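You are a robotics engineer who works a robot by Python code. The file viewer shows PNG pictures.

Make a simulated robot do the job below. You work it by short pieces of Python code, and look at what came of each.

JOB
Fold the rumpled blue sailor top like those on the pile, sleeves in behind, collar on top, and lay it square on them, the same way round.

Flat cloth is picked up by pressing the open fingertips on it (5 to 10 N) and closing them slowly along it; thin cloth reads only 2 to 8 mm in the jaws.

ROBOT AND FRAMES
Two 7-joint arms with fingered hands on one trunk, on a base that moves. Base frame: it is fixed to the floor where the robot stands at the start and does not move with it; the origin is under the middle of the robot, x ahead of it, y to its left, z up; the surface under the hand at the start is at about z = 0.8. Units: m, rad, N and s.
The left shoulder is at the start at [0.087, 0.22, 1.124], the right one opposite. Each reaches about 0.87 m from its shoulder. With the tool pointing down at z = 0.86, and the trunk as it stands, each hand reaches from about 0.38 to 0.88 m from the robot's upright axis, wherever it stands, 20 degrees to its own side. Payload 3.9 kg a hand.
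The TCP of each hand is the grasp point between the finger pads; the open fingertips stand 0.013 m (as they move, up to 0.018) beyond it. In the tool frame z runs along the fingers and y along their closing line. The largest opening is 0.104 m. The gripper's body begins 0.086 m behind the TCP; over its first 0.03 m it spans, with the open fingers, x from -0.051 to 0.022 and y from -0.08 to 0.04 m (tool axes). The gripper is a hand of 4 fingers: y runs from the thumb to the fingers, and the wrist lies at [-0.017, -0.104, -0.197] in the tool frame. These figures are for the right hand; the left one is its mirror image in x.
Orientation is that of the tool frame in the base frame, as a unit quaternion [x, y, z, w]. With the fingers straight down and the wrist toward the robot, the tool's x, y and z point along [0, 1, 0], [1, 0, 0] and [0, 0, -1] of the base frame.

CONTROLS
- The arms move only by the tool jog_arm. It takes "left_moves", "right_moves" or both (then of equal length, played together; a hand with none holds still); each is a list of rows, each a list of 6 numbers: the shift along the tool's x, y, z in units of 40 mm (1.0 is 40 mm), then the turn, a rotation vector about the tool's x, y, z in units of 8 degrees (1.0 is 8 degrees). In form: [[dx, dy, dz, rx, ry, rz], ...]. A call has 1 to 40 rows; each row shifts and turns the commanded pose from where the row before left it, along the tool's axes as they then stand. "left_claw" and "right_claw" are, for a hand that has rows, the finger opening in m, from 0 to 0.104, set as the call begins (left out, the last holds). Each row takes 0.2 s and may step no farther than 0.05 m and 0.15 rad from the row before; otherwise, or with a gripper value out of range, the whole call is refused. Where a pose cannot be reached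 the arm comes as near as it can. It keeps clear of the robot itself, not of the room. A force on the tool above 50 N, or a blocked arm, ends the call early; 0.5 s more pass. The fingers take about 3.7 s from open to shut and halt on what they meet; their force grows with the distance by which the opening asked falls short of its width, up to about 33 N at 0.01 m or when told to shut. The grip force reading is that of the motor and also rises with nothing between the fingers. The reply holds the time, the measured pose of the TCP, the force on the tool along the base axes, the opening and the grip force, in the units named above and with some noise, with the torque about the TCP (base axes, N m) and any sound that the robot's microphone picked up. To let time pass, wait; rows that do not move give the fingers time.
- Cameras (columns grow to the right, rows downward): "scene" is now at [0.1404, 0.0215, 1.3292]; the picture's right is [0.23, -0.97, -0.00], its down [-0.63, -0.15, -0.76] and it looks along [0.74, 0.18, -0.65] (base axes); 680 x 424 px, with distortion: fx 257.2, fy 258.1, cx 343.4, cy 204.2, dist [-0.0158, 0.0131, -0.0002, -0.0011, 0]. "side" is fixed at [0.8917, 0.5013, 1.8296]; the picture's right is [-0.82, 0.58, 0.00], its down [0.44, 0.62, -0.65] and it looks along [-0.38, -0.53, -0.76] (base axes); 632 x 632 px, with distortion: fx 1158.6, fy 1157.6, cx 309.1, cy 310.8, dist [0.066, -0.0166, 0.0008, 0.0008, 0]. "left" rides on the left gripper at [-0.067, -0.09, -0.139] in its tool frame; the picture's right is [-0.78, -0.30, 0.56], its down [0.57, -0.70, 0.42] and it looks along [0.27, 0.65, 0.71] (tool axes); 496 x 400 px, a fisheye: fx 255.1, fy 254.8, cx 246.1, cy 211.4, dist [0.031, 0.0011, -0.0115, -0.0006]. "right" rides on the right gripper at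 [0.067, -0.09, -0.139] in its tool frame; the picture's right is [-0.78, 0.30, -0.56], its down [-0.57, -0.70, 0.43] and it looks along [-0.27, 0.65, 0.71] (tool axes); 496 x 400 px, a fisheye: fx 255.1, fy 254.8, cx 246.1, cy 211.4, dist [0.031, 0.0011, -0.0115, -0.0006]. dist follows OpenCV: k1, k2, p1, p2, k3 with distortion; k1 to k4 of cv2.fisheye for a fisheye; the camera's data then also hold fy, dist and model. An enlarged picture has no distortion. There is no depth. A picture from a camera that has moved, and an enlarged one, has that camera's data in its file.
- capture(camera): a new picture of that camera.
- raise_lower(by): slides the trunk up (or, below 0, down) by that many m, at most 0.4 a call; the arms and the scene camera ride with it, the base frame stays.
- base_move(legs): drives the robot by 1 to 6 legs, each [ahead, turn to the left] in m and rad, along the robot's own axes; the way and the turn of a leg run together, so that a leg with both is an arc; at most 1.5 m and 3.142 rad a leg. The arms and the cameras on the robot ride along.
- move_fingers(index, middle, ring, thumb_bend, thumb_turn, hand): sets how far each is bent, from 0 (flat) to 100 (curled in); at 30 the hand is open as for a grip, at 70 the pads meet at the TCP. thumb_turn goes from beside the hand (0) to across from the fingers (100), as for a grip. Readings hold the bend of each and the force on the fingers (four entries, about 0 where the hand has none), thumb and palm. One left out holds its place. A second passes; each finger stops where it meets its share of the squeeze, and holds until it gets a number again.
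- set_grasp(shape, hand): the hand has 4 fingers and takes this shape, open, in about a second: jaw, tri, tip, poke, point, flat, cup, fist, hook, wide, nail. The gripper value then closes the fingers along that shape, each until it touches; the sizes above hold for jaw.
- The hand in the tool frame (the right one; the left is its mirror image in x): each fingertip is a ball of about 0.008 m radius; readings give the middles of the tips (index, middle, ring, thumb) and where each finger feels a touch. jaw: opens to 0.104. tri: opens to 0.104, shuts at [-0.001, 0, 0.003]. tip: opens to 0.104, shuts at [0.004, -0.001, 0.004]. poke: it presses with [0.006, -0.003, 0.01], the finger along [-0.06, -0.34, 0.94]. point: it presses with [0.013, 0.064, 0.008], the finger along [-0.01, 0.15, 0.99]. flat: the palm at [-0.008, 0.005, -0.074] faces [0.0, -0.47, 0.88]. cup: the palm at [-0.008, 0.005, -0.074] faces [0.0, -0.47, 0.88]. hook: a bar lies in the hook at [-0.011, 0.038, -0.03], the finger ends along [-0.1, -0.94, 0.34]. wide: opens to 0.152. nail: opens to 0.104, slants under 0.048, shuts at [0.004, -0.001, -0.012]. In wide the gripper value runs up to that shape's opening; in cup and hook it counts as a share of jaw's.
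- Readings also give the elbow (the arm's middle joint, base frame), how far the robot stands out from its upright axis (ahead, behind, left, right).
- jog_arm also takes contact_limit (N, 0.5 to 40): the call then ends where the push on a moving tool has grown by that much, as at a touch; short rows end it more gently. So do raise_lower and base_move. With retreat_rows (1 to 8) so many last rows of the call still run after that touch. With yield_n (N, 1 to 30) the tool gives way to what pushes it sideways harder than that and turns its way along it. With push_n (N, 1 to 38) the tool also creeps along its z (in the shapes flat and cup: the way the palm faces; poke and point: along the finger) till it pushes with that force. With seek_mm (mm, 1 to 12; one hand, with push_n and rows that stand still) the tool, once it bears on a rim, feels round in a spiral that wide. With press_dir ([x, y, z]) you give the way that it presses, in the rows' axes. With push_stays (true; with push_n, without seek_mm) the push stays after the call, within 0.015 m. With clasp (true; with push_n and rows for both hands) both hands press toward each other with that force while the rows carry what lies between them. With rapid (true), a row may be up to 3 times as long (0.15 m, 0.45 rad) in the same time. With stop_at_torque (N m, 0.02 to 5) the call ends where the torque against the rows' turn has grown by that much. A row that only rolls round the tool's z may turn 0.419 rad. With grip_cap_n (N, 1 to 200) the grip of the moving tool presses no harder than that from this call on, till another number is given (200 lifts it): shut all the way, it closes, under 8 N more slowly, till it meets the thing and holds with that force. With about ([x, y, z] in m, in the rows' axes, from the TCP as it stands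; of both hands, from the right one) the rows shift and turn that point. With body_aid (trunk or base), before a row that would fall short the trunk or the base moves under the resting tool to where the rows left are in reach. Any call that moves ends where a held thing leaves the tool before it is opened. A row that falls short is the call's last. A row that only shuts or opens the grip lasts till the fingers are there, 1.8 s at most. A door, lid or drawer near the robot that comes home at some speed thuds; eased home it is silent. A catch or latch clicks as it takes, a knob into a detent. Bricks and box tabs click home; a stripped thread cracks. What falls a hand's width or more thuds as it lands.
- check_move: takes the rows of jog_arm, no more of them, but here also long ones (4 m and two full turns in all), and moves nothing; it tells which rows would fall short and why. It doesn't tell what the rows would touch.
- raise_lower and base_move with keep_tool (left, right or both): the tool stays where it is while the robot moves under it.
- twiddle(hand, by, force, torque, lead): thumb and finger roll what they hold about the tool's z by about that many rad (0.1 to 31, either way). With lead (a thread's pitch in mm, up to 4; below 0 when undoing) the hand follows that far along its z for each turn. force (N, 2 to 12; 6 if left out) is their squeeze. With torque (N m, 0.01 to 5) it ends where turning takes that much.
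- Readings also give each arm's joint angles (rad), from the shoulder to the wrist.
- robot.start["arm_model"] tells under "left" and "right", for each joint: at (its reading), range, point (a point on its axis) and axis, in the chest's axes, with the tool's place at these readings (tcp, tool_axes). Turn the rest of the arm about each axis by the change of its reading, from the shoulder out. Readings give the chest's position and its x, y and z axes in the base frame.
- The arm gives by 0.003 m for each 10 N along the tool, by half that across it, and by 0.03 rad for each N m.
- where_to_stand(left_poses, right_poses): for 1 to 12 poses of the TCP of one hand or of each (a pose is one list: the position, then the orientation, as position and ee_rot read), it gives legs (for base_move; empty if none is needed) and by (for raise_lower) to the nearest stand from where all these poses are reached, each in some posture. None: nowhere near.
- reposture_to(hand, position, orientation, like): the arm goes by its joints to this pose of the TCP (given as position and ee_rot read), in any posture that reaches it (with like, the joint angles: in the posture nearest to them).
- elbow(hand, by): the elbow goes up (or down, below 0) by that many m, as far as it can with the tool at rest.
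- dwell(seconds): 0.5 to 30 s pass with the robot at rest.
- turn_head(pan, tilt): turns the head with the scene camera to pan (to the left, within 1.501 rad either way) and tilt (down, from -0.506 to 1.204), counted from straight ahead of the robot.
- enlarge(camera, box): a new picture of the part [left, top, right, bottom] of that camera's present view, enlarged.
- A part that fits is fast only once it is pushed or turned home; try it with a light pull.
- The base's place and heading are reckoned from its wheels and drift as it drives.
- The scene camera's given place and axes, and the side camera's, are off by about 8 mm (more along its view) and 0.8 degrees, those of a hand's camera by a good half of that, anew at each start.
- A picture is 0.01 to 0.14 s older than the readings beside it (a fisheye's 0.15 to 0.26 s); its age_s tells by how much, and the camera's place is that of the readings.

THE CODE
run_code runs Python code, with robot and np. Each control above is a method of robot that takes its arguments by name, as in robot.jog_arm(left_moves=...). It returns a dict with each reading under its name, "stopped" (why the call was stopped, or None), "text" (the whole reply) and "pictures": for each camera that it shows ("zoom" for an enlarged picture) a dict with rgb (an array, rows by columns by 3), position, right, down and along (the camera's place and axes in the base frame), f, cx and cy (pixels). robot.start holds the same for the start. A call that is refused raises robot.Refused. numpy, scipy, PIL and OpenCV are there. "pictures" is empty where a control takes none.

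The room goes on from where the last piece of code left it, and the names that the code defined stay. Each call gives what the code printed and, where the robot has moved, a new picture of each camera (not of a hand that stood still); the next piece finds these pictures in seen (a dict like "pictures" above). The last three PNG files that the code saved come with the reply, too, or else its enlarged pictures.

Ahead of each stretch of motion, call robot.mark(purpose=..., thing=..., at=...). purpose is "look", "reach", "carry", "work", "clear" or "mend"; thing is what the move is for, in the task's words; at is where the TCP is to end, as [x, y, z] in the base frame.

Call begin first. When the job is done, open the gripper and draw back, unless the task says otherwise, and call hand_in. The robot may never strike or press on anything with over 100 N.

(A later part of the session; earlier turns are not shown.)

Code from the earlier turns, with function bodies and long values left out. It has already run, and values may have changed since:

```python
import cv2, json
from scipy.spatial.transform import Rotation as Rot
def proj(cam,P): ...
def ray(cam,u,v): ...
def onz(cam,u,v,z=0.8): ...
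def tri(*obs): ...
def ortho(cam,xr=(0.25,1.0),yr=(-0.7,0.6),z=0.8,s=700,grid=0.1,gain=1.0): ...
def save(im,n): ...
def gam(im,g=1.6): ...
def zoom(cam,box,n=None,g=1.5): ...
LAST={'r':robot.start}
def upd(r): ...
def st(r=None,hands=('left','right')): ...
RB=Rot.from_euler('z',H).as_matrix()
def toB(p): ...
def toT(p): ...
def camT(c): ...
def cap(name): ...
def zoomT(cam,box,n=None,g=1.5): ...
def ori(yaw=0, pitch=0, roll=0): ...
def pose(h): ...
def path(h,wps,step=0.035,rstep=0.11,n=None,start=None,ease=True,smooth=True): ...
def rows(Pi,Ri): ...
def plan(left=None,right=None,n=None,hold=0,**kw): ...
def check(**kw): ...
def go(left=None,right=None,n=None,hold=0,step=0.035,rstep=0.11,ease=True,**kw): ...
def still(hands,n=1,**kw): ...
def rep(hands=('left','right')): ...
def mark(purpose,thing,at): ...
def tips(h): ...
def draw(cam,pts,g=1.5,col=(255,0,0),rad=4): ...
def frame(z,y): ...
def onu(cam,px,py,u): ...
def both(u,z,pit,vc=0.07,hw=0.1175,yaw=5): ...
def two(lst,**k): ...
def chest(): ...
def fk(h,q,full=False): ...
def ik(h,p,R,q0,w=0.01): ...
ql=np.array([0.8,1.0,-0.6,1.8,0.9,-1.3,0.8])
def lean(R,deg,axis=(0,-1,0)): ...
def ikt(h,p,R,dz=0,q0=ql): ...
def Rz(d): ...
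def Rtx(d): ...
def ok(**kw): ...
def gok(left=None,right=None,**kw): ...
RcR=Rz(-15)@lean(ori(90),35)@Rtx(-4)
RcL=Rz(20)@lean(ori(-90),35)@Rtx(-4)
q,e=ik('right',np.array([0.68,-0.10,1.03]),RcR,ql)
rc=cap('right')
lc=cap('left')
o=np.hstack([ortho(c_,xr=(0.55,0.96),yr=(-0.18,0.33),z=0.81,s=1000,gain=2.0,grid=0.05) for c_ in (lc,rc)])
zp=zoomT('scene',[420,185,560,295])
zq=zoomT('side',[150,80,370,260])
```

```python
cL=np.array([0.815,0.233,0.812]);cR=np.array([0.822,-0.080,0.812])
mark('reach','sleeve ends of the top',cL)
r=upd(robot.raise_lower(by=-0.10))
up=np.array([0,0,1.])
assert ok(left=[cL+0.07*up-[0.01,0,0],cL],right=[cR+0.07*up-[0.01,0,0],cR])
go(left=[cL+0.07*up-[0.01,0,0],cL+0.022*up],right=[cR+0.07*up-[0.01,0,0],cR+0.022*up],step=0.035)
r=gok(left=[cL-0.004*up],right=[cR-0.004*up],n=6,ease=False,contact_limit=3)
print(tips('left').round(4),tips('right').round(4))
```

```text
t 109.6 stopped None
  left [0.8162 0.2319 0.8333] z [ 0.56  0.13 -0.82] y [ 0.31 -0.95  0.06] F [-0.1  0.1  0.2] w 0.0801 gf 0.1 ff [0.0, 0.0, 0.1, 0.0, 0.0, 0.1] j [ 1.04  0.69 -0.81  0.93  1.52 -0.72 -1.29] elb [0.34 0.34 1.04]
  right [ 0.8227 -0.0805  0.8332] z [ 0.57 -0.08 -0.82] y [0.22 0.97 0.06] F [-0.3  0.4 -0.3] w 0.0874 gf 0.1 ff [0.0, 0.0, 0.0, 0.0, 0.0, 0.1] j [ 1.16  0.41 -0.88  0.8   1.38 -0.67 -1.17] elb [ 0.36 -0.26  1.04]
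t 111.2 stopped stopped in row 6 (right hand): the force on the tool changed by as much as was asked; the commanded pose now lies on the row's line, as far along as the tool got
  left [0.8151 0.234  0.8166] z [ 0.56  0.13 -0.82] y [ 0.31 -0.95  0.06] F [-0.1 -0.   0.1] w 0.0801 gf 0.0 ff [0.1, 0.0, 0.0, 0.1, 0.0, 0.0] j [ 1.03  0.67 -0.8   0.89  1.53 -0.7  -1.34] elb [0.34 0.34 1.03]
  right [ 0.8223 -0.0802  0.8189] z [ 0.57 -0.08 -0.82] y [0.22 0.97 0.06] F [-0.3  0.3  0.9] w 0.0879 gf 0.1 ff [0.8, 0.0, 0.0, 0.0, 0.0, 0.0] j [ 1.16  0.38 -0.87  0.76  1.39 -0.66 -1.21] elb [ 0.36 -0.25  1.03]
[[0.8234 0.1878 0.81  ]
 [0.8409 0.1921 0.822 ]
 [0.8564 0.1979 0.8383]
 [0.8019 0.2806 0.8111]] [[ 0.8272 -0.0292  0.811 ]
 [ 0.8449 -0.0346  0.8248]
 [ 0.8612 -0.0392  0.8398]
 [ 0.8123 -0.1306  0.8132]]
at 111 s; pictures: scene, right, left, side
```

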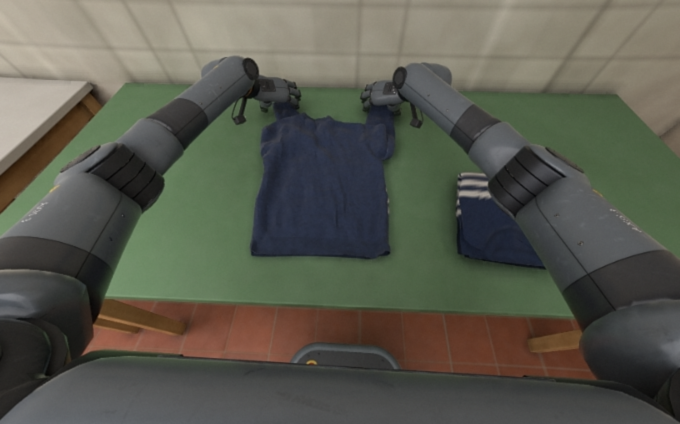

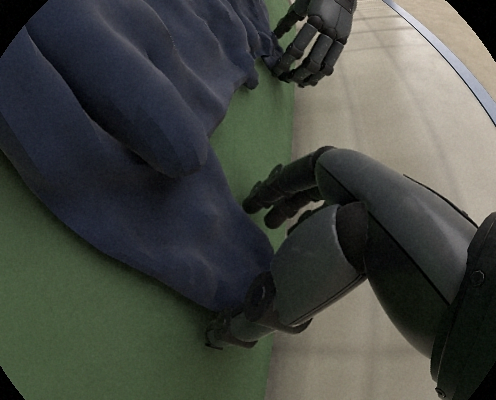

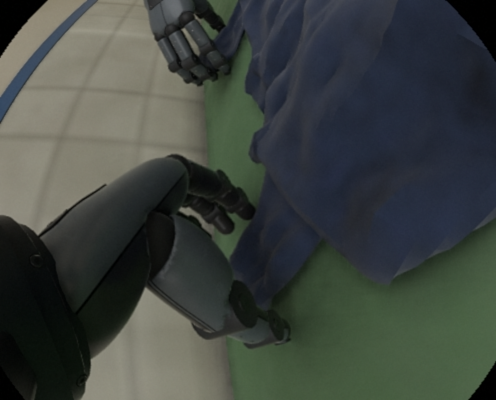

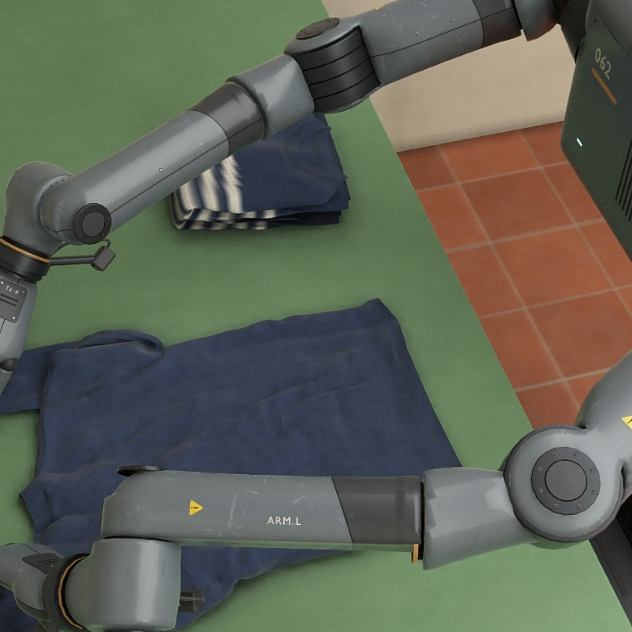

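```python
pl,_=pose('left');pr,_=pose('right')
go(left=[pl-0.003*up],right=[pr-0.001*up],n=2,hold=14,left_claw=0.0,right_claw=0.0)
mark('work','draw the sleeves out from under the shoulders',[0.60,0.50,0.85])
gok(left=[(np.array([0.805,0.27,0.86]),Rz(12)@RcL)],right=[(np.array([0.81,-0.12,0.86]),Rz(-12)@RcR)],step=0.025)
```

```text
t 115.5 stopped None
  left [0.8149 0.2339 0.8145] z [ 0.56  0.13 -0.82] y [ 0.31 -0.95  0.06] F [-0.3 -0.   1.9] w 0.0 gf 15.0 ff [1.2, 0.0, 0.0, 0.0, 0.0, 0.0] j [ 1.03  0.66 -0.8   0.88  1.53 -0.7  -1.34] elb [0.34 0.33 1.03]
  right [ 0.8221 -0.078   0.8213] z [ 0.57 -0.07 -0.82] y [0.22 0.97 0.06] F [-0.5  2.6  4.7] w 0.0 gf 0.0 ff [4.7, 0.1, 0.1, 0.1, 0.0, 0.1] j [ 1.16  0.38 -0.87  0.75  1.4  -0.66 -1.23] elb [ 0.36 -0.25  1.03]
t 117.7 stopped None
  left [0.8059 0.2694 0.8592] z [ 0.52  0.24 -0.82] y [ 0.49 -0.87  0.06] F [-0.2 -0.2 -0.3] w 0.0 gf 25.0 ff [0.0, 0.0, 0.0, 0.1, 0.0, 0.1] j [ 0.98  0.83 -0.85  1.16  1.24 -0.66 -0.84] elb [0.32 0.38 1.04]
  right [ 0.811  -0.1212  0.8569] z [ 0.54 -0.21 -0.82] y [0.42 0.91 0.05] F [-0.3  0.6 -0.5] w 0.0 gf 15.2 ff [0.1, 0.0, 0.0, 0.0, 0.0, 0.0] j [ 1.07  0.57 -0.92  1.1   1.   -0.68 -0.64] elb [ 0.34 -0.31  1.03]
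at 118 s; pictures: scene, right, left, side
```

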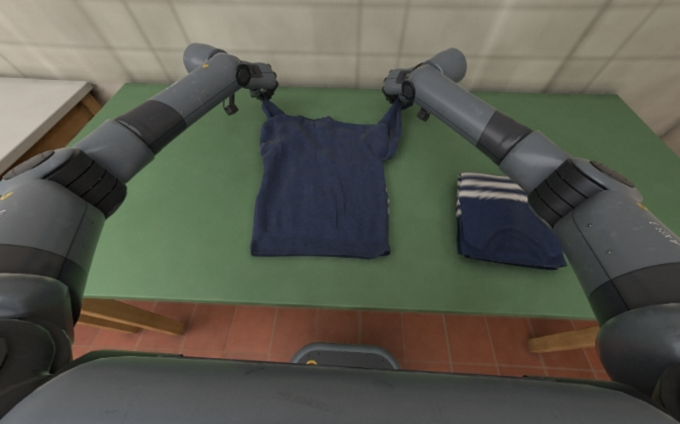

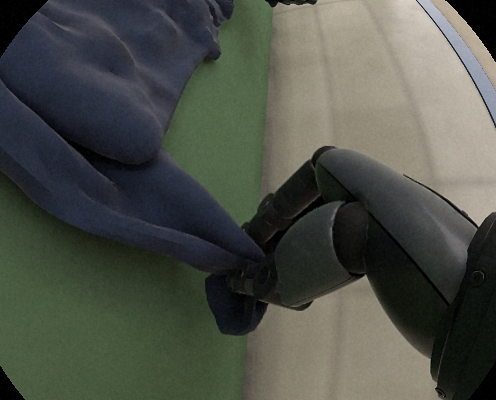

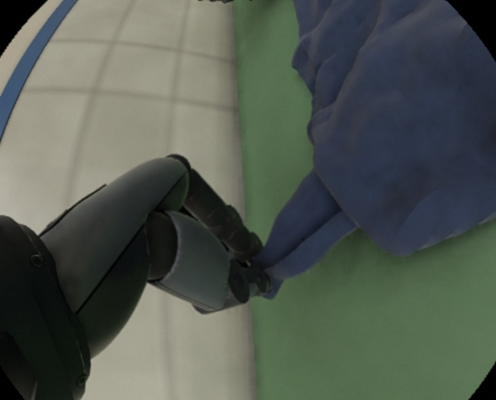

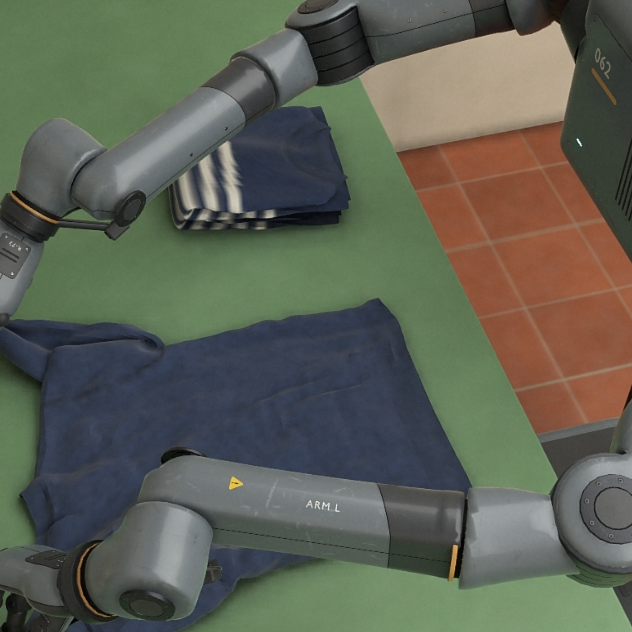

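```python
def RL_(a,ln=35): return Rz(a)@lean(ori(-90),ln)
def RR_(a,ln=35): return Rz(-a)@lean(ori(90),ln)
mark('work','draw the sleeves out from under the shoulders',[0.65,0.47,0.855])
gok(left=[(np.array([0.775,0.375,0.87]),RL_(50,30)),(np.array([0.715,0.44,0.865]),RL_(70,25)),(np.array([0.655,0.47,0.855]),RL_(85,20))],
    right=[(np.array([0.78,-0.22,0.87]),RR_(48,30)),(np.array([0.72,-0.285,0.865]),RR_(70,25)),(np.array([0.66,-0.315,0.855]),RR_(85,20))],step=0.025)
sc=cap('scene');save(ortho(sc,xr=(0.25,0.96),yr=(-0.45,0.6),z=0.81,s=900,gain=2.0,grid=0.05),'o1.png')
```

```text
t 120.8 stopped None
  left [0.6535 0.4699 0.8556] z [ 0.03  0.34 -0.94] y [ 1.   -0.08 -0.  ] F [ 0.2  0.2 -0.2] w 0.0 gf 32.5 ff [0.0, 0.1, 0.0, 0.0, 0.0, 0.1] j [ 0.57  1.28 -0.68  1.62  0.79 -0.96  0.4 ] elb [0.2  0.48 1.06]
  right [ 0.6596 -0.3153  0.8557] z [ 0.03 -0.34 -0.94] y [ 1.    0.09 -0.  ] F [-0.3  0.5 -0.1] w 0.0 gf 15.2 ff [0.0, 0.0, 0.1, 0.1, 0.0, 0.1] j [ 0.63  0.95 -0.66  1.74  0.5  -1.29  0.55] elb [ 0.24 -0.43  0.99]
at 121 s; pictures: scene, right, left, side, o1.png
```

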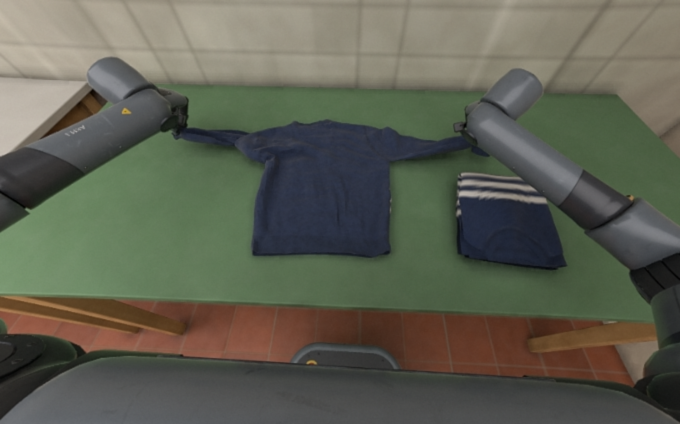

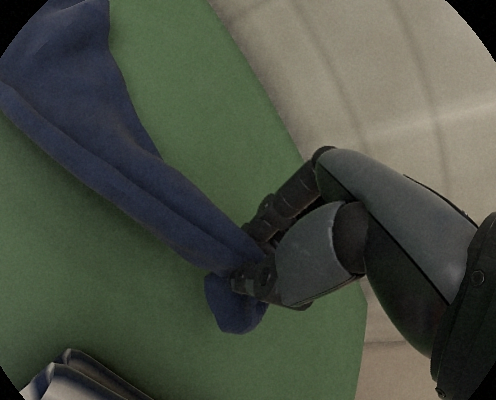

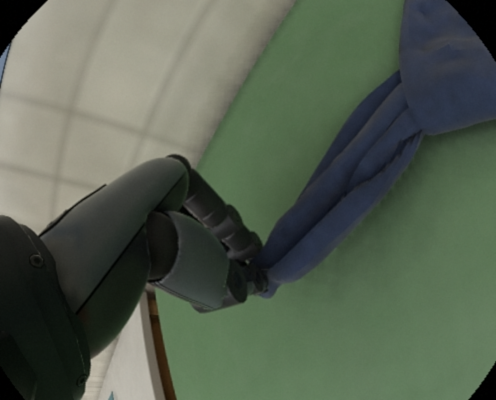

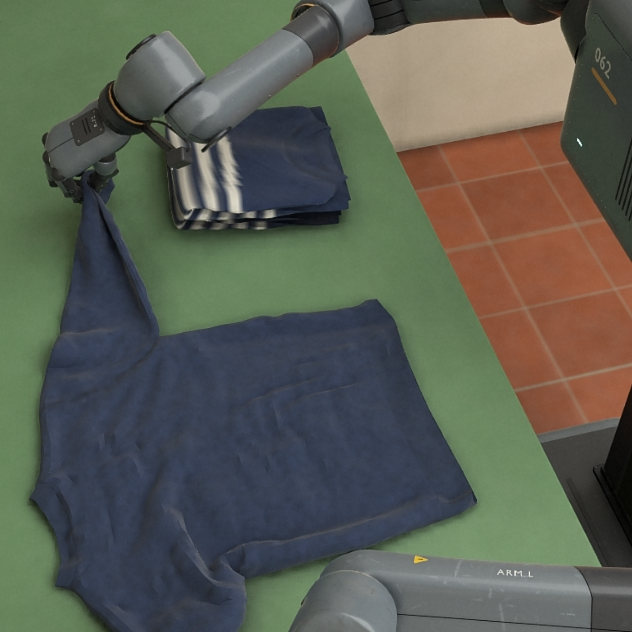

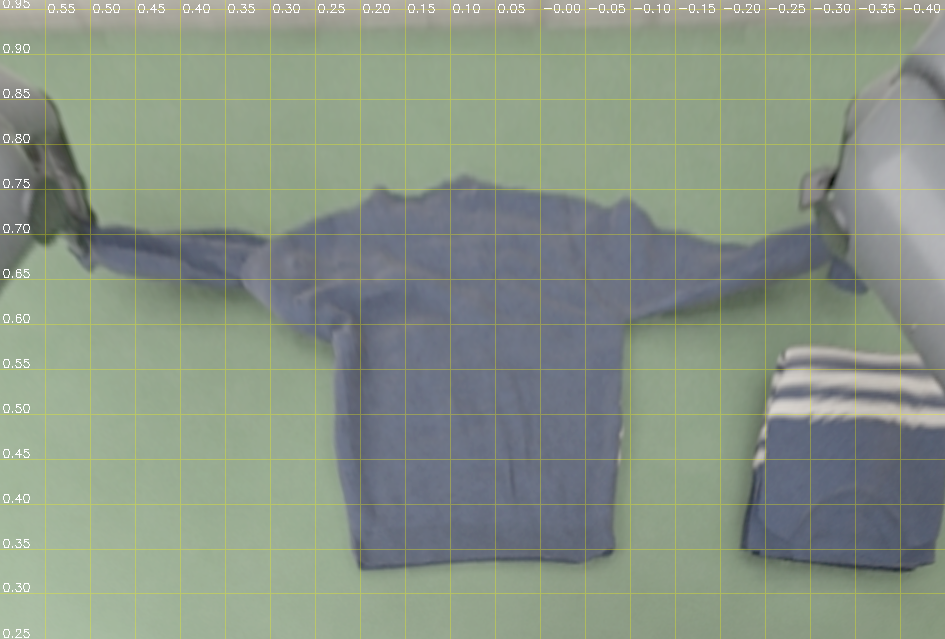

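```python
mark('work','pull the sleeves straight',[0.66,0.52,0.865])
gok(left=[(np.array([0.665,0.52,0.865]),RL_(85,20))],right=[(np.array([0.635,-0.335,0.865]),RR_(92,20))],step=0.015)
sc=cap('scene');save(ortho(sc,xr=(0.25,0.96),yr=(-0.45,0.6),z=0.81,s=900,gain=2.0,grid=0.05),'o1.png')
a=zoomT('scene',[160,100,340,212],'z1.png',g=2.0)
```

```text
t 122.3 stopped None
  left [0.6654 0.5197 0.8649] z [ 0.03  0.34 -0.94] y [ 1.   -0.09  0.  ] F [-0.2 -0.8 -0.4] w 0.0 gf 32.7 ff [0.0, 0.0, 0.1, 0.0, 0.0, 0.0] j [ 0.62  1.28 -0.67  1.46  0.91 -0.91  0.22] elb [0.2  0.48 1.06]
  right [ 0.6357 -0.3351  0.8645] z [-0.02 -0.34 -0.94] y [ 1.   -0.03 -0.01] F [ 0.2  1.1 -0.3] w 0.0 gf 14.6 ff [0.0, 0.0, 0.0, 0.0, 0.0, 0.1] j [ 0.58  0.99 -0.62  1.82  0.48 -1.39  0.65] elb [ 0.23 -0.44  1.  ]
at 122 s; pictures: scene, right, left, side, o1.png, z1.png
```

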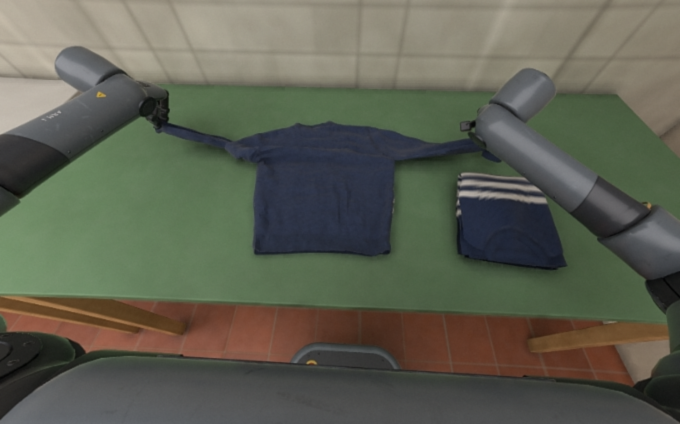

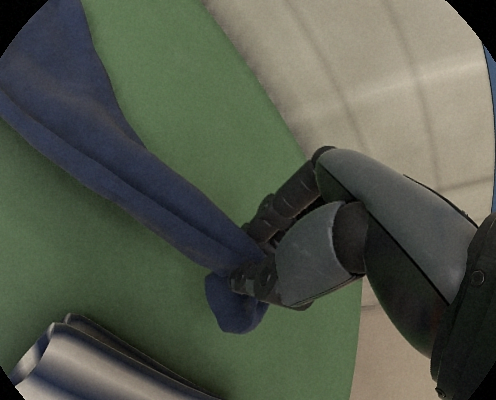

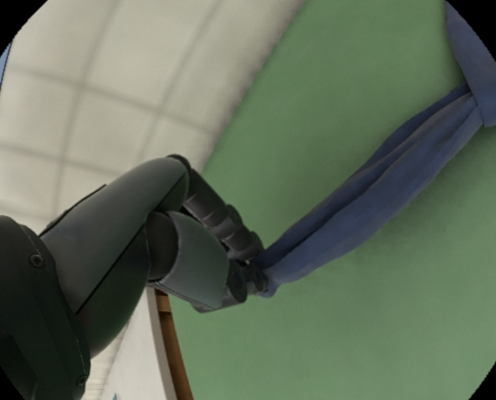

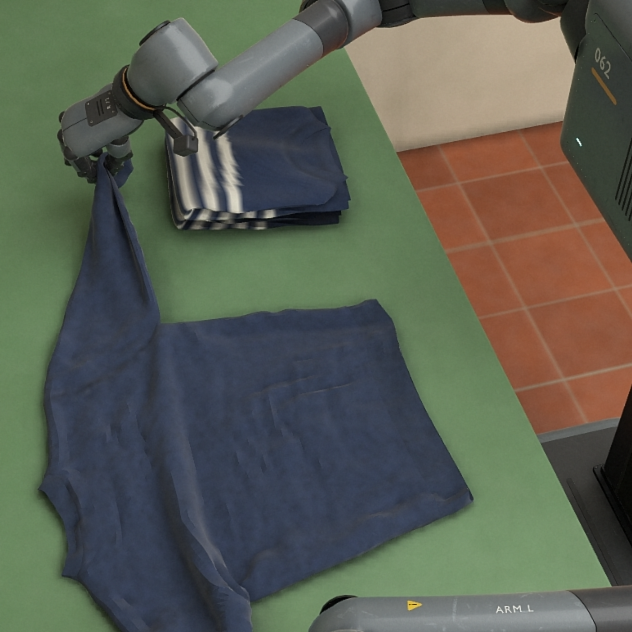

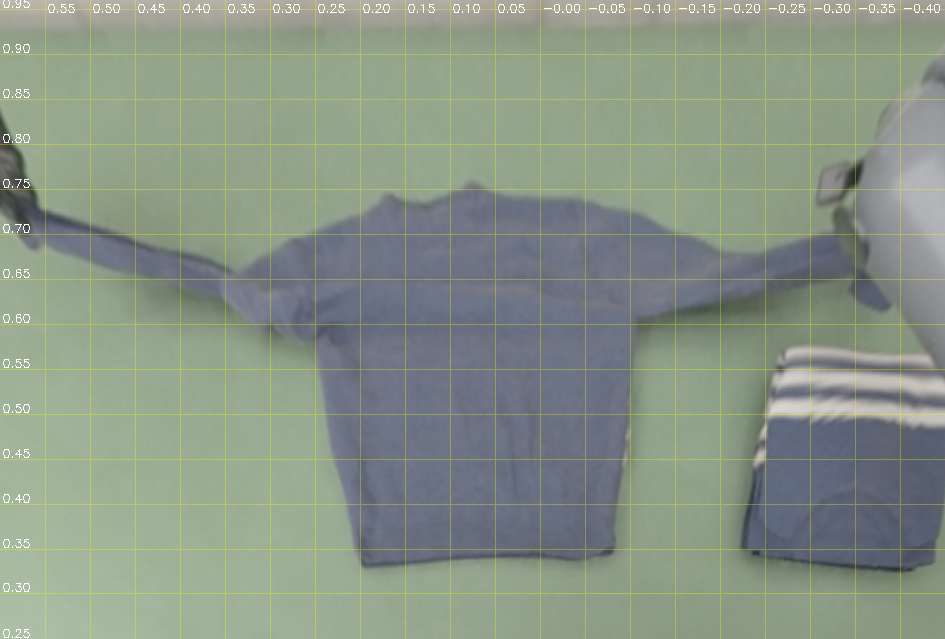

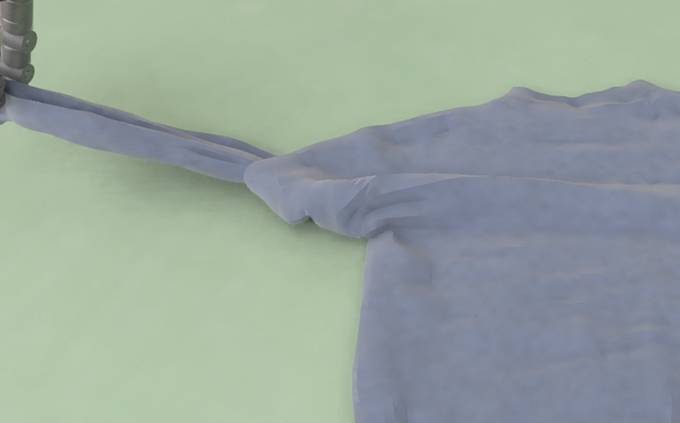

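```python
mark('work','lay the sleeves beside the body',[0.43,0.32,0.84])
L=[(np.array([0.60,0.44,0.93]),RL_(95,15)),(np.array([0.51,0.38,0.92]),RL_(110,10)),(np.array([0.43,0.33,0.84]),RL_(120,5))]
Rr=[(np.array([0.585,-0.255,0.96]),RR_(100,15)),(np.array([0.50,-0.175,0.95]),RR_(110,10)),(np.array([0.43,-0.145,0.85]),RR_(120,5))]
print(ok(left=L,right=Rr))
for h,W in (('left',L),('right',Rr)):
    print(ikt(h,*W[-1],q0=np.array(LAST['r'][h+'_joint angles'])))
```

```text
True
(array([-0.18,  0.93, -0.21,  2.46,  0.22, -1.67,  1.14]), 0.0, array([0.05, 0.45, 0.94]))
(array([ 0.77,  1.  , -1.17,  2.46,  0.51, -1.96,  1.91]), 0.049, array([ 0.26, -0.43,  1.01]))
at 122 s; pictures: scene, side
```

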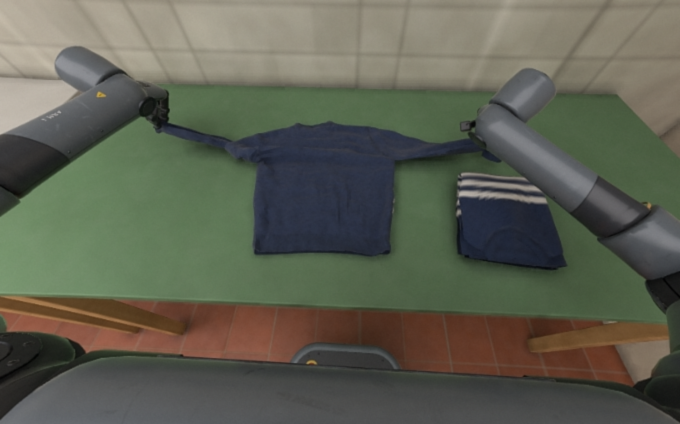

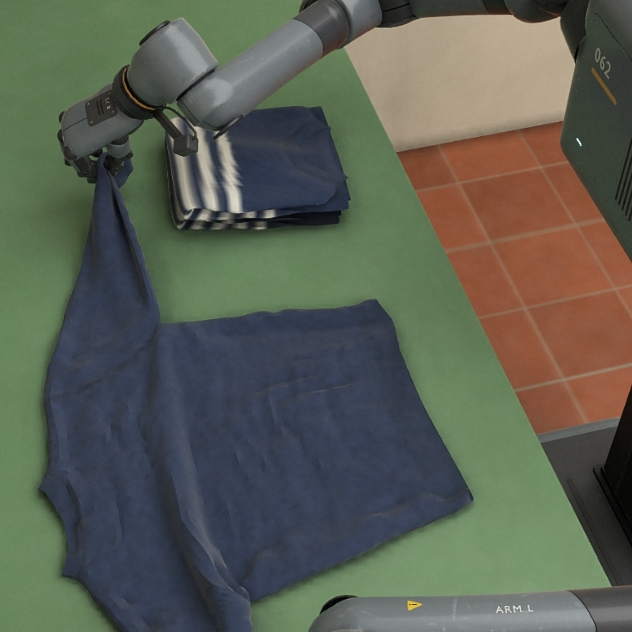

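```python
mark('work','lay the sleeves beside the body',[0.45,0.35,0.84])
L=[(np.array([0.60,0.45,0.93]),RL_(90,15)),(np.array([0.52,0.39,0.915]),RL_(95,10)),(np.array([0.45,0.35,0.84]),RL_(100,5))]
Rr=[(np.array([0.59,-0.255,0.96]),RR_(92,12)),(np.array([0.52,-0.175,0.94]),RR_(92,5)),(np.array([0.46,-0.15,0.85]),RR_(92,0))]
gok(left=L,right=Rr,step=0.03)
sc=cap('scene');save(ortho(sc,xr=(0.25,0.96),yr=(-0.45,0.6),z=0.81,s=900,gain=2.0,grid=0.05),'o1.png')
```

```text
t 125.6 stopped None
  left [0.4502 0.3498 0.84  ] z [-0.01  0.08 -1.  ] y [0.98 0.18 0.  ] F [ 0.1 -0.1 -0.4] w 0.0 gf 33.2 ff [0.0, 0.0, 0.0, 0.1, 0.1, 0.1] j [-0.02  2.02 -0.57  2.45  0.52 -0.74  1.6 ] elb [0.1  0.49 1.23]
  right [ 0.459  -0.1495  0.8488] z [ 0.01  0.   -1.  ] y [ 1.   -0.03  0.01] F [ 0.1  0.3 -0.2] w 0.0 gf 14.6 ff [0.0, 0.1, 0.1, 0.1, 0.0, 0.1] j [ 0.28  0.92 -0.7   2.46  0.3  -1.58  1.14] elb [ 0.16 -0.44  0.94]
at 126 s; pictures: scene, right, left, side, o1.png
```

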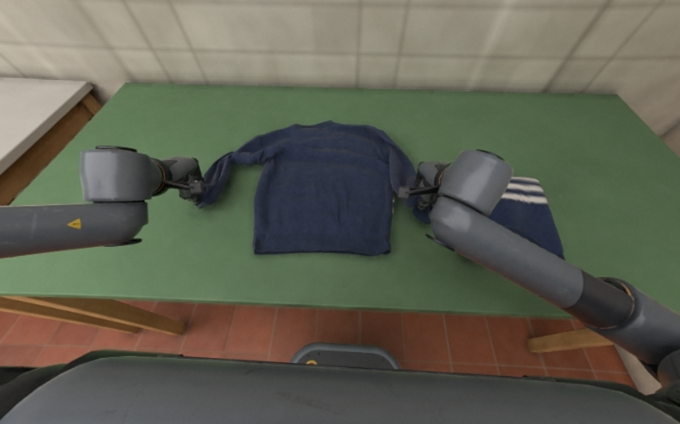

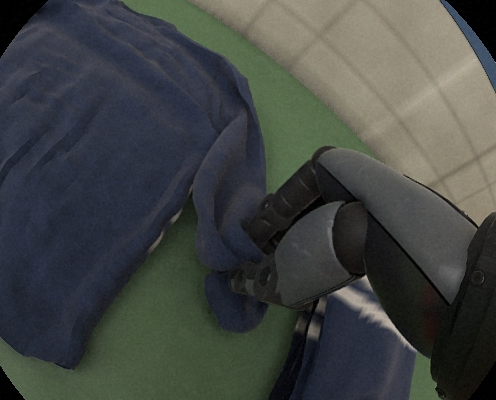

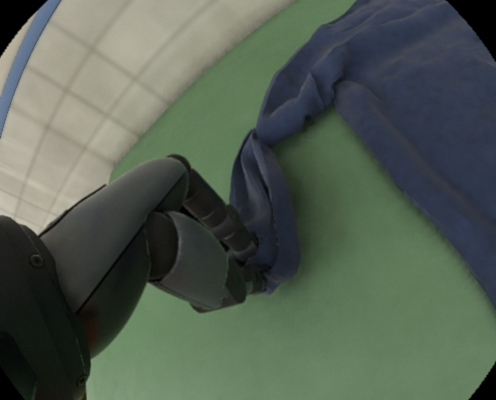

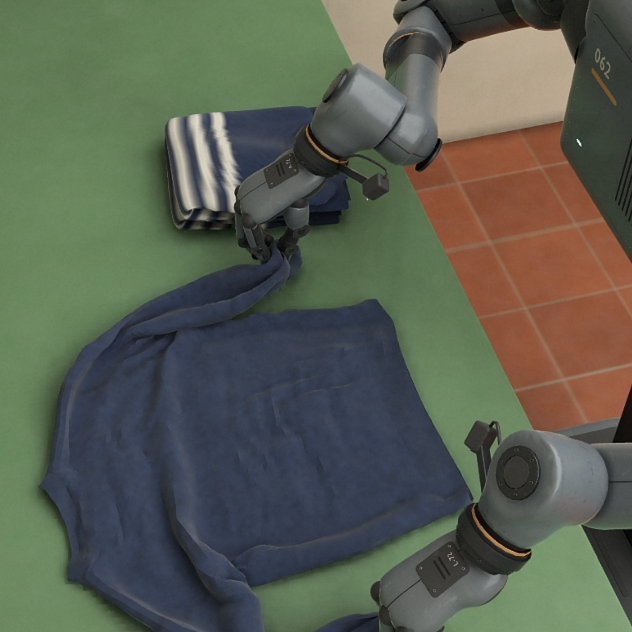

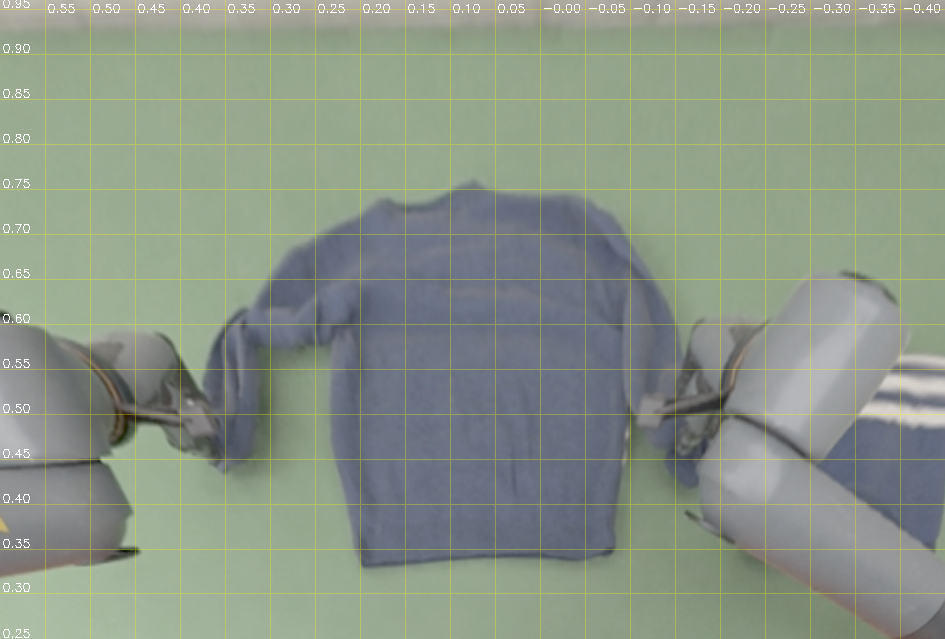

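```python
mark('clear','let go of the cuffs',[0.50,0.34,0.90])
still(['left','right'],4,left_claw=0.045,right_claw=0.045)
sL=np.array([0.676,0.259,0.812]);sR=np.array([0.730,-0.028,0.812])
mark('reach','shoulders of the top',sL)
gok(left=[np.array([0.48,0.35,0.885]),(np.array([0.58,0.31,0.91]),ori(18)),(sL+0.06*up,ori(25))],right=[np.array([0.49,-0.15,0.89]),(np.array([0.62,-0.09,0.91]),ori(-5)),(sR+0.06*up,ori(-7))],step=0.035)
rc=cap('right');lc=cap('left')
def ortho_pts(cam,pts,xr,yr,z,s,gain=2.0,grid=0.05):
    im=ortho(cam,xr=xr,yr=yr,z=z,s=s,gain=gain,grid=grid)
    for p in pts: cv2.circle(im,(int((yr[1]-p[1])*s),int((xr[1]-p[0])*s)),5,(255,0,0),1)
    return im
o=np.hstack([ortho_pts(lc,[sL,sR],(0.55,0.82),(0.05,0.38),0.81,1500),ortho_pts(rc,[sL,sR],(0.55,0.82),(-0.15,0.18),0.81,1500)]);save(o,'o1.png')
```

```text
t 127.6 stopped None
  left [0.4503 0.3501 0.8404] z [-0.01  0.08 -1.  ] y [0.98 0.18 0.  ] F [-0.   0.1 -0.2] w 0.0458 gf 0.0 ff [0.1, 0.1, 0.0, 0.0, 0.0, 0.0] j [-0.02  2.03 -0.57  2.45  0.52 -0.74  1.6 ] elb [0.1  0.49 1.23]
  right [ 0.459  -0.1495  0.8492] z [ 0.  0. -1.] y [ 1.   -0.03  0.  ] F [-0.1 -0.  -0.1] w 0.045 gf 0.0 ff [0.0, 0.0, 0.1, 0.0, 0.0, 0.1] j [ 0.28  0.92 -0.7   2.46  0.3  -1.58  1.14] elb [ 0.16 -0.44  0.94]
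t 130.3 stopped None
  left [0.6752 0.2585 0.8714] z [-0.  0. -1.] y [ 0.91  0.42 -0.  ] F [-0.   0.1 -0.2] w 0.0458 gf 0.1 ff [0.0, 0.1, 0.0, 0.0, 0.1, 0.1] j [ 0.82  0.95 -0.83  1.7   0.62 -1.41  1.26] elb [0.28 0.42 1.02]
  right [ 0.7303 -0.029   0.872 ] z [ 0.  0. -1.] y [ 0.99 -0.12  0.  ] F [-0.3 -0.   0.1] w 0.045 gf 0.0 ff [0.1, 0.0, 0.0, 0.1, 0.0, 0.0] j [ 1.09  0.34 -0.88  1.21  0.48 -1.35  1.04] elb [ 0.35 -0.25  1.01]
at 130 s; pictures: scene, right, left, side, o1.png
```

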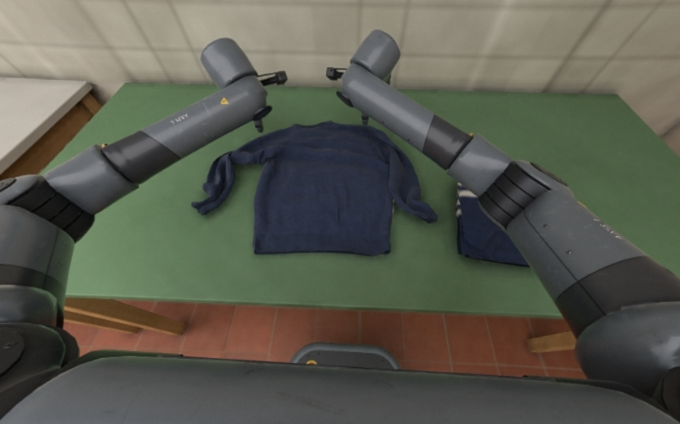

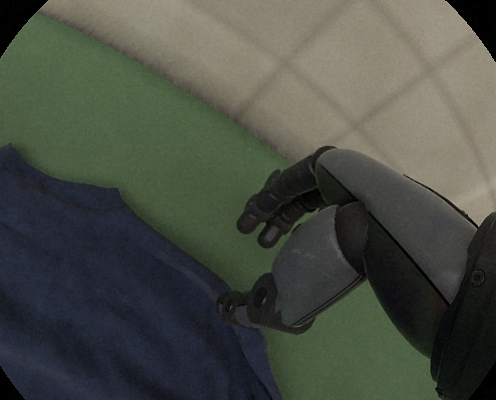

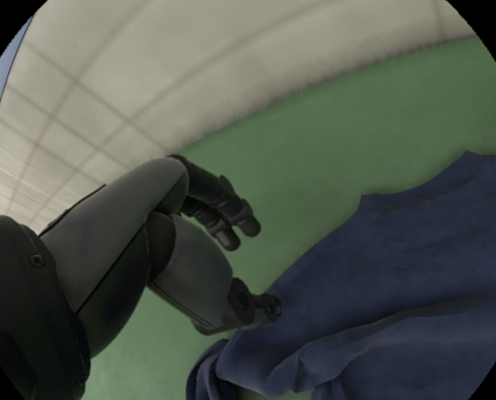

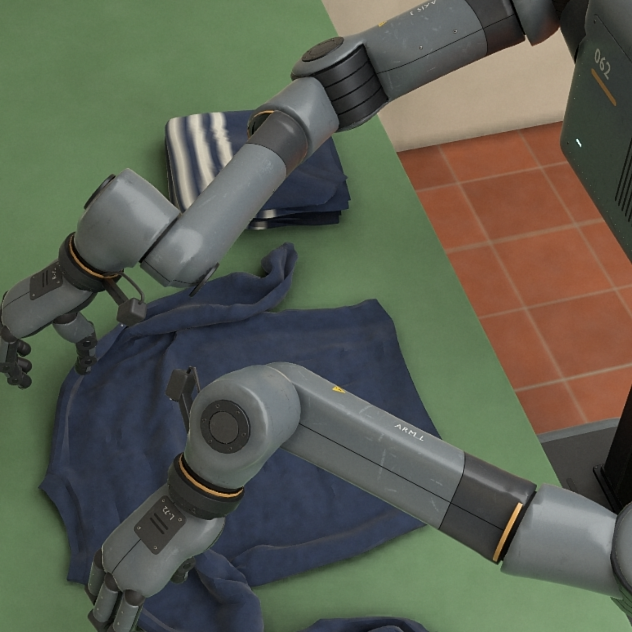

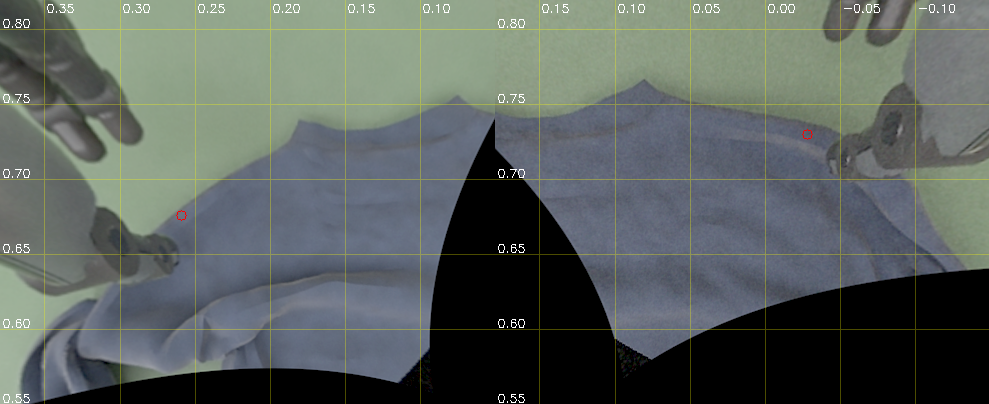

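```python
sL=np.array([0.666,0.257,0.812]);sR=np.array([0.721,-0.017,0.812])
mark('reach','shoulders of the top',sL)
gok(left=[(sL+0.009*up,ori(30))],right=[(sR+0.009*up,ori(-9))],step=0.025)
still(['left','right'],5,push_n=5)
print(tips('left').round(4),tips('right').round(4))
still(['left','right'],16,push_n=5,left_claw=0.0,right_claw=0.0)
print(LAST['r']['text'][:200])
```

```text
t 131.5 stopped None
  left [0.6666 0.2582 0.8212] z [ 0.  0. -1.] y [0.86 0.5  0.  ] F [ 0.1 -0.3 -0.4] w 0.0458 gf 0.0 ff [0.0, 0.1, 0.1, 0.1, 0.0, 0.0] j [ 0.77  0.91 -0.88  1.67  0.52 -1.4   1.39] elb [0.27 0.41 1.  ]
  right [ 0.7212 -0.0167  0.8203] z [ 0.  0. -1.] y [ 0.99 -0.16  0.  ] F [-0.3  0.1 -0.1] w 0.045 gf 0.1 ff [0.0, 0.0, 0.0, 0.1, 0.0, 0.1] j [ 1.03  0.29 -0.93  1.15  0.4  -1.3   1.13] elb [ 0.34 -0.23  0.99]
t 133.0 stopped None
  left [0.666  0.2577 0.8108] z [ 0.  0. -1.] y [0.87 0.5  0.  ] F [-0.5  0.   1.3] w 0.0458 gf 0.1 ff [0.0, 0.1, 0.1, 0.0, 0.0, 0.0] j [ 0.76  0.9  -0.89  1.66  0.51 -1.38  1.4 ] elb [0.27 0.41 1.  ]
  right [ 0.7215 -0.0158  0.8166] z [-0.  0. -1.] y [ 0.99 -0.16 -0.  ] F [-0.2  0.2  5. ] w 0.0452 gf 0.0 ff [0.1, 0.0, 0.0, 0.1, 0.1, 0.0] j [ 1.03  0.28 -0.93  1.14  0.4  -1.29  1.12] elb [ 0.34 -0.23  0.99]
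[[0.6972 0.2645 0.8067]
 [0.6862 0.2823 0.807 ]
 [0.6767 0.3009 0.8112]
 [0.6382 0.2417 0.8071]] [[ 0.7522 -0.0107  0.8129]
 [ 0.7496 -0.0311  0.8132]
 [ 0.7461 -0.0516  0.8163]
 [ 0.6905 -0.0108  0.8135]]
t 138.7 stopped None
  left [0.6659 0.2569 0.8116] z [ 0.  0. -1.] y [0.87 0.5  0.  ] F [ 0.7 -1.2  3.6] w 0.0 gf 32.8 ff [0.0, 2.1, 0.0, 0.0, 0.0, 0.0] j [ 0.76  0.9  -0.89  1.66  0.51 -1.38  1.4 ] elb [0.27 0.41 1.  ]
  right [ 0.7203 -0.0153  0.8168] z [ 0.  0. -1.] y [ 0.99 -0.16  0.  ] F [-0.4  1.3  6.2] w 0.0 gf 33.0 ff [0.0, 0.0, 0.1, 0.0, 0.0, 0.0] j [ 1.02  0.28 -0.93  1.14  0.4  -1.29  1.13] elb [ 0.34 -0.23  0.99]
time_s: 138.7
left_position: [0.7137, 0.0044, 0.8116]
left_ee_rot: [0.647, 0.762, 0.001, 0.001]
left_force: [0.2, -1.4, 3.6]
left_mean force: [-1.23, -1.0, 5.03]
left_ft_torque: [0.0, -0.04, 0.01]
lef
at 139 s; pictures: scene, right, left, side
```

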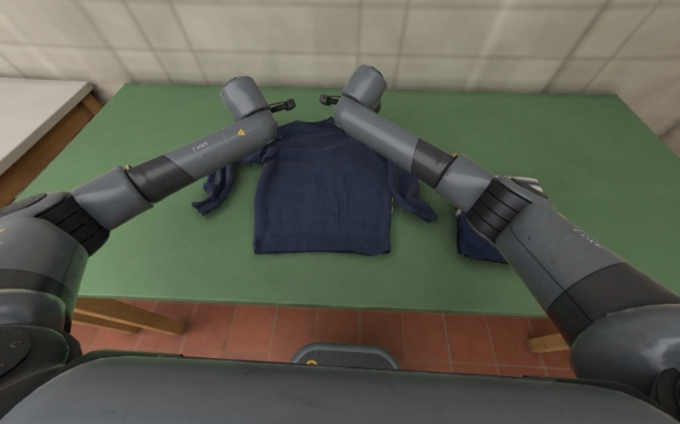

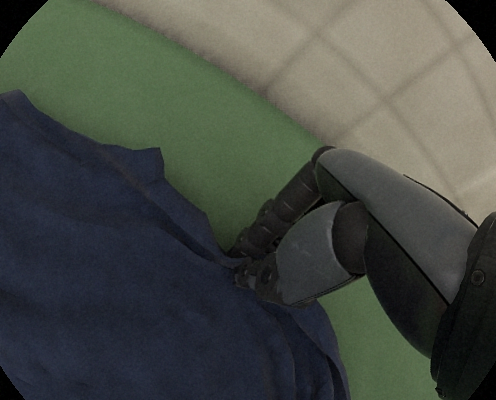

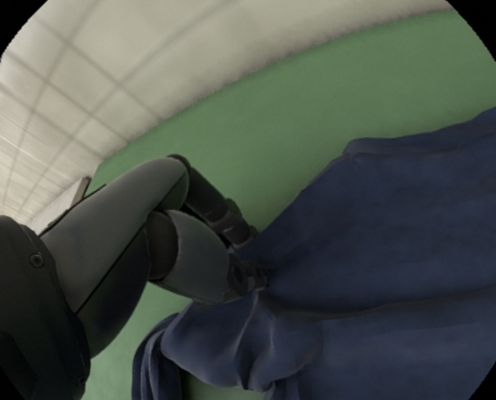

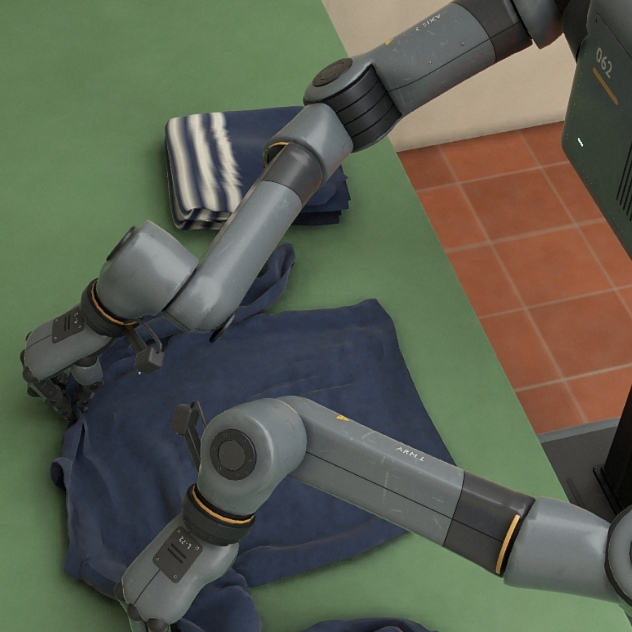

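```python
mark('work','hang the top from its shoulders',[0.50,0.23,1.26])
L=[(np.array([0.655,0.255,0.88]),ori(22,3)),(np.array([0.57,0.24,1.05]),ori(5,12)),(np.array([0.50,0.232,1.27]),ori(0,22))]
Rr=[(np.array([0.70,-0.02,0.88]),ori(-7,3)),(np.array([0.58,-0.04,1.05]),ori(-2,12)),(np.array([0.50,-0.048,1.27]),ori(0,22))]
gok(left=L,right=Rr,step=0.035,hold=6)
```

```text
t 143.6 stopped None
  left [0.5003 0.2335 1.266 ] z [ 0.37  0.   -0.93] y [0.93 0.   0.37] F [-0.1 -0.6 -0.8] w 0.0 gf 32.5 ff [0.1, 0.1, 0.1, 0.0, 0.0, 0.1] j [ 1.07  1.5  -0.15  2.27  1.32 -1.62  0.98] elb [0.2  0.48 1.18]
  right [ 0.5018 -0.0467  1.2663] z [ 0.37 -0.01 -0.93] y [ 0.93 -0.    0.37] F [-0.   0.6 -0.7] w 0.0 gf 33.2 ff [0.1, 0.1, 0.0, 0.0, 0.0, 0.0] j [ 1.63  0.93 -0.7   2.16  1.05 -1.92  1.32] elb [ 0.33 -0.36  1.22]
at 144 s; pictures: scene, right, left, side
```

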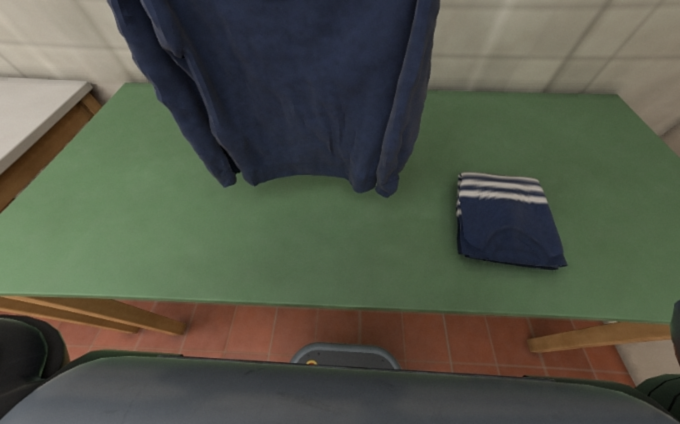

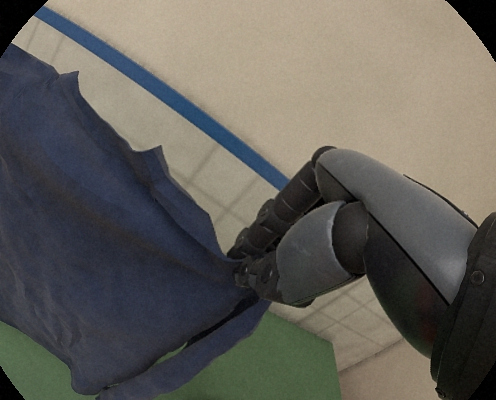

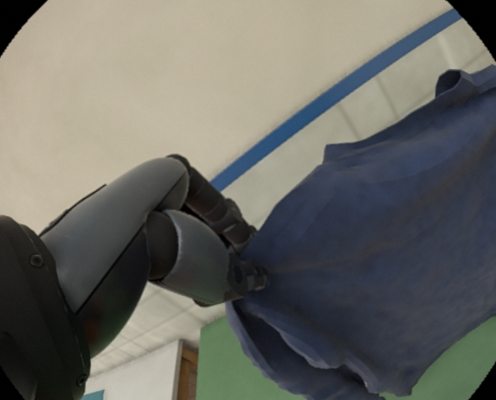

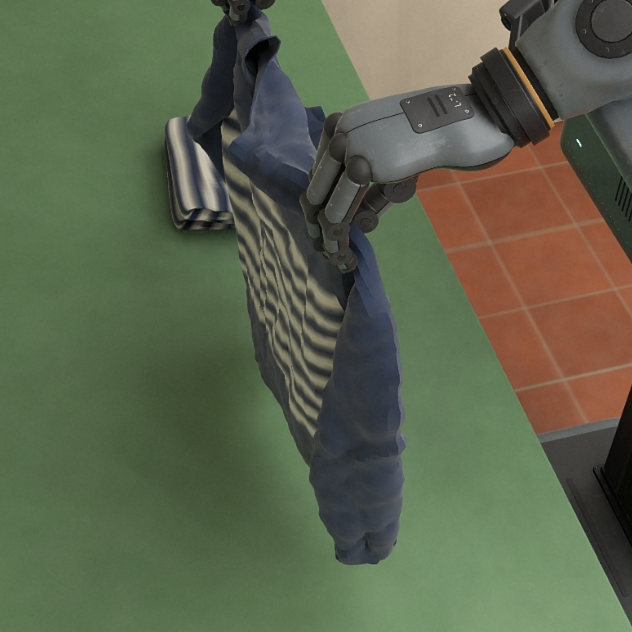

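```python
sc=cap('scene');sd=cap('side')
print('hem mid',onu(sc,300,177,0.505),'corners',onu(sc,252,184,0.49),onu(sc,362,192,0.48))
print('cuffL',tri((sc,228,185),(sd,365-7,562-14)))
def two2(lst,vc=0.092,hw=0.14):
    return dict(left=[(np.array([u,vc+hw,z]),ori(-yw,p)) for u,z,p,yw in lst],right=[(np.array([u,vc-hw,z]),ori(yw,p)) for u,z,p,yw in lst])
for u0,p0,yw in [(0.40,25,0),(0.40,25,25),(0.40,35,30),(0.38,30,40),(0.42,25,15),(0.44,25,10)]:
    P=[(u0,1.235,p0,yw),(u0+0.04,1.17,p0,yw),(0.55,1.04,20,yw/2),(0.68,0.91,15,0),(0.775,0.83,10,0)]
    r=robot.check_move(**plan(**two2(P)));print(u0,p0,yw,[l[:150] for l in r['text'].split('\n') if 'fingertips' not in l])
```

```text
hem mid [0.505      0.12152849 0.84829026] corners [0.49       0.23386714 0.83465977] [ 0.48       -0.02240455  0.83340538]
cuffL (array([0.47077436, 0.27224421, 0.85828964]), [0.0047377043387594004, 0.004737704338759375])
0.4 25 0 ['left hand would fall short: row 4, 5, 6, 17, 18, 19, 20, 21 (row 4: joint 4 at its end (1 is at the shoulder); short by 0.019 m and 0.017 rad; another', 'right hand would fall short: row 4, 5, 6 (row 4: joint 4, 6 at its end (1 is at the shoulder); short by 0.006 m and 0.0 rad; another posture of the ar']
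0.4 25 25 ['left hand would fall short: row 18, 19, 20, 21, 22 (row 18: joint 1, 2 at its end (1 is at the shoulder); short by 0.035 m and 0.035 rad; another post', 'right hand would fall short: row 5, 6 (row 5: joint 4, 6 at its end (1 is at the shoulder); short by 0.011 m and 0.035 rad; another posture of the arm']
0.4 35 30 ['left hand would fall short: row 6, 7, 8, 20, 21, 22, 23 (row 6: joint 4 at its end (1 is at the shoulder); short by 0.006 m and 0.035 rad; another pos', 'right hand would fall short: row 5, 6, 7 (row 5: joint 4, 6 at its end (1 is at the shoulder); short by 0.015 m and 0.087 rad; another posture of the ']
0.38 30 40 ['right hand would fall short: row 6, 7, 8, 9 (row 6: joint 4, 6 at its end (1 is at the shoulder); short by 0.01 m and 0.052 rad; another posture of th']
0.42 25 15 ['left hand would fall short: row 16, 17, 18, 19, 20 (row 16: joint 1, 2 at its end (1 is at the shoulder); short by 0.035 m and 0.017 rad; another post']
0.44 25 10 ['left hand would fall short: row 15, 16, 17, 18, 19 (row 15: joint 1, 2 at its end (1 is at the shoulder); short by 0.035 m and 0.017 rad; another post']
at 147 s; pictures: scene, side
```

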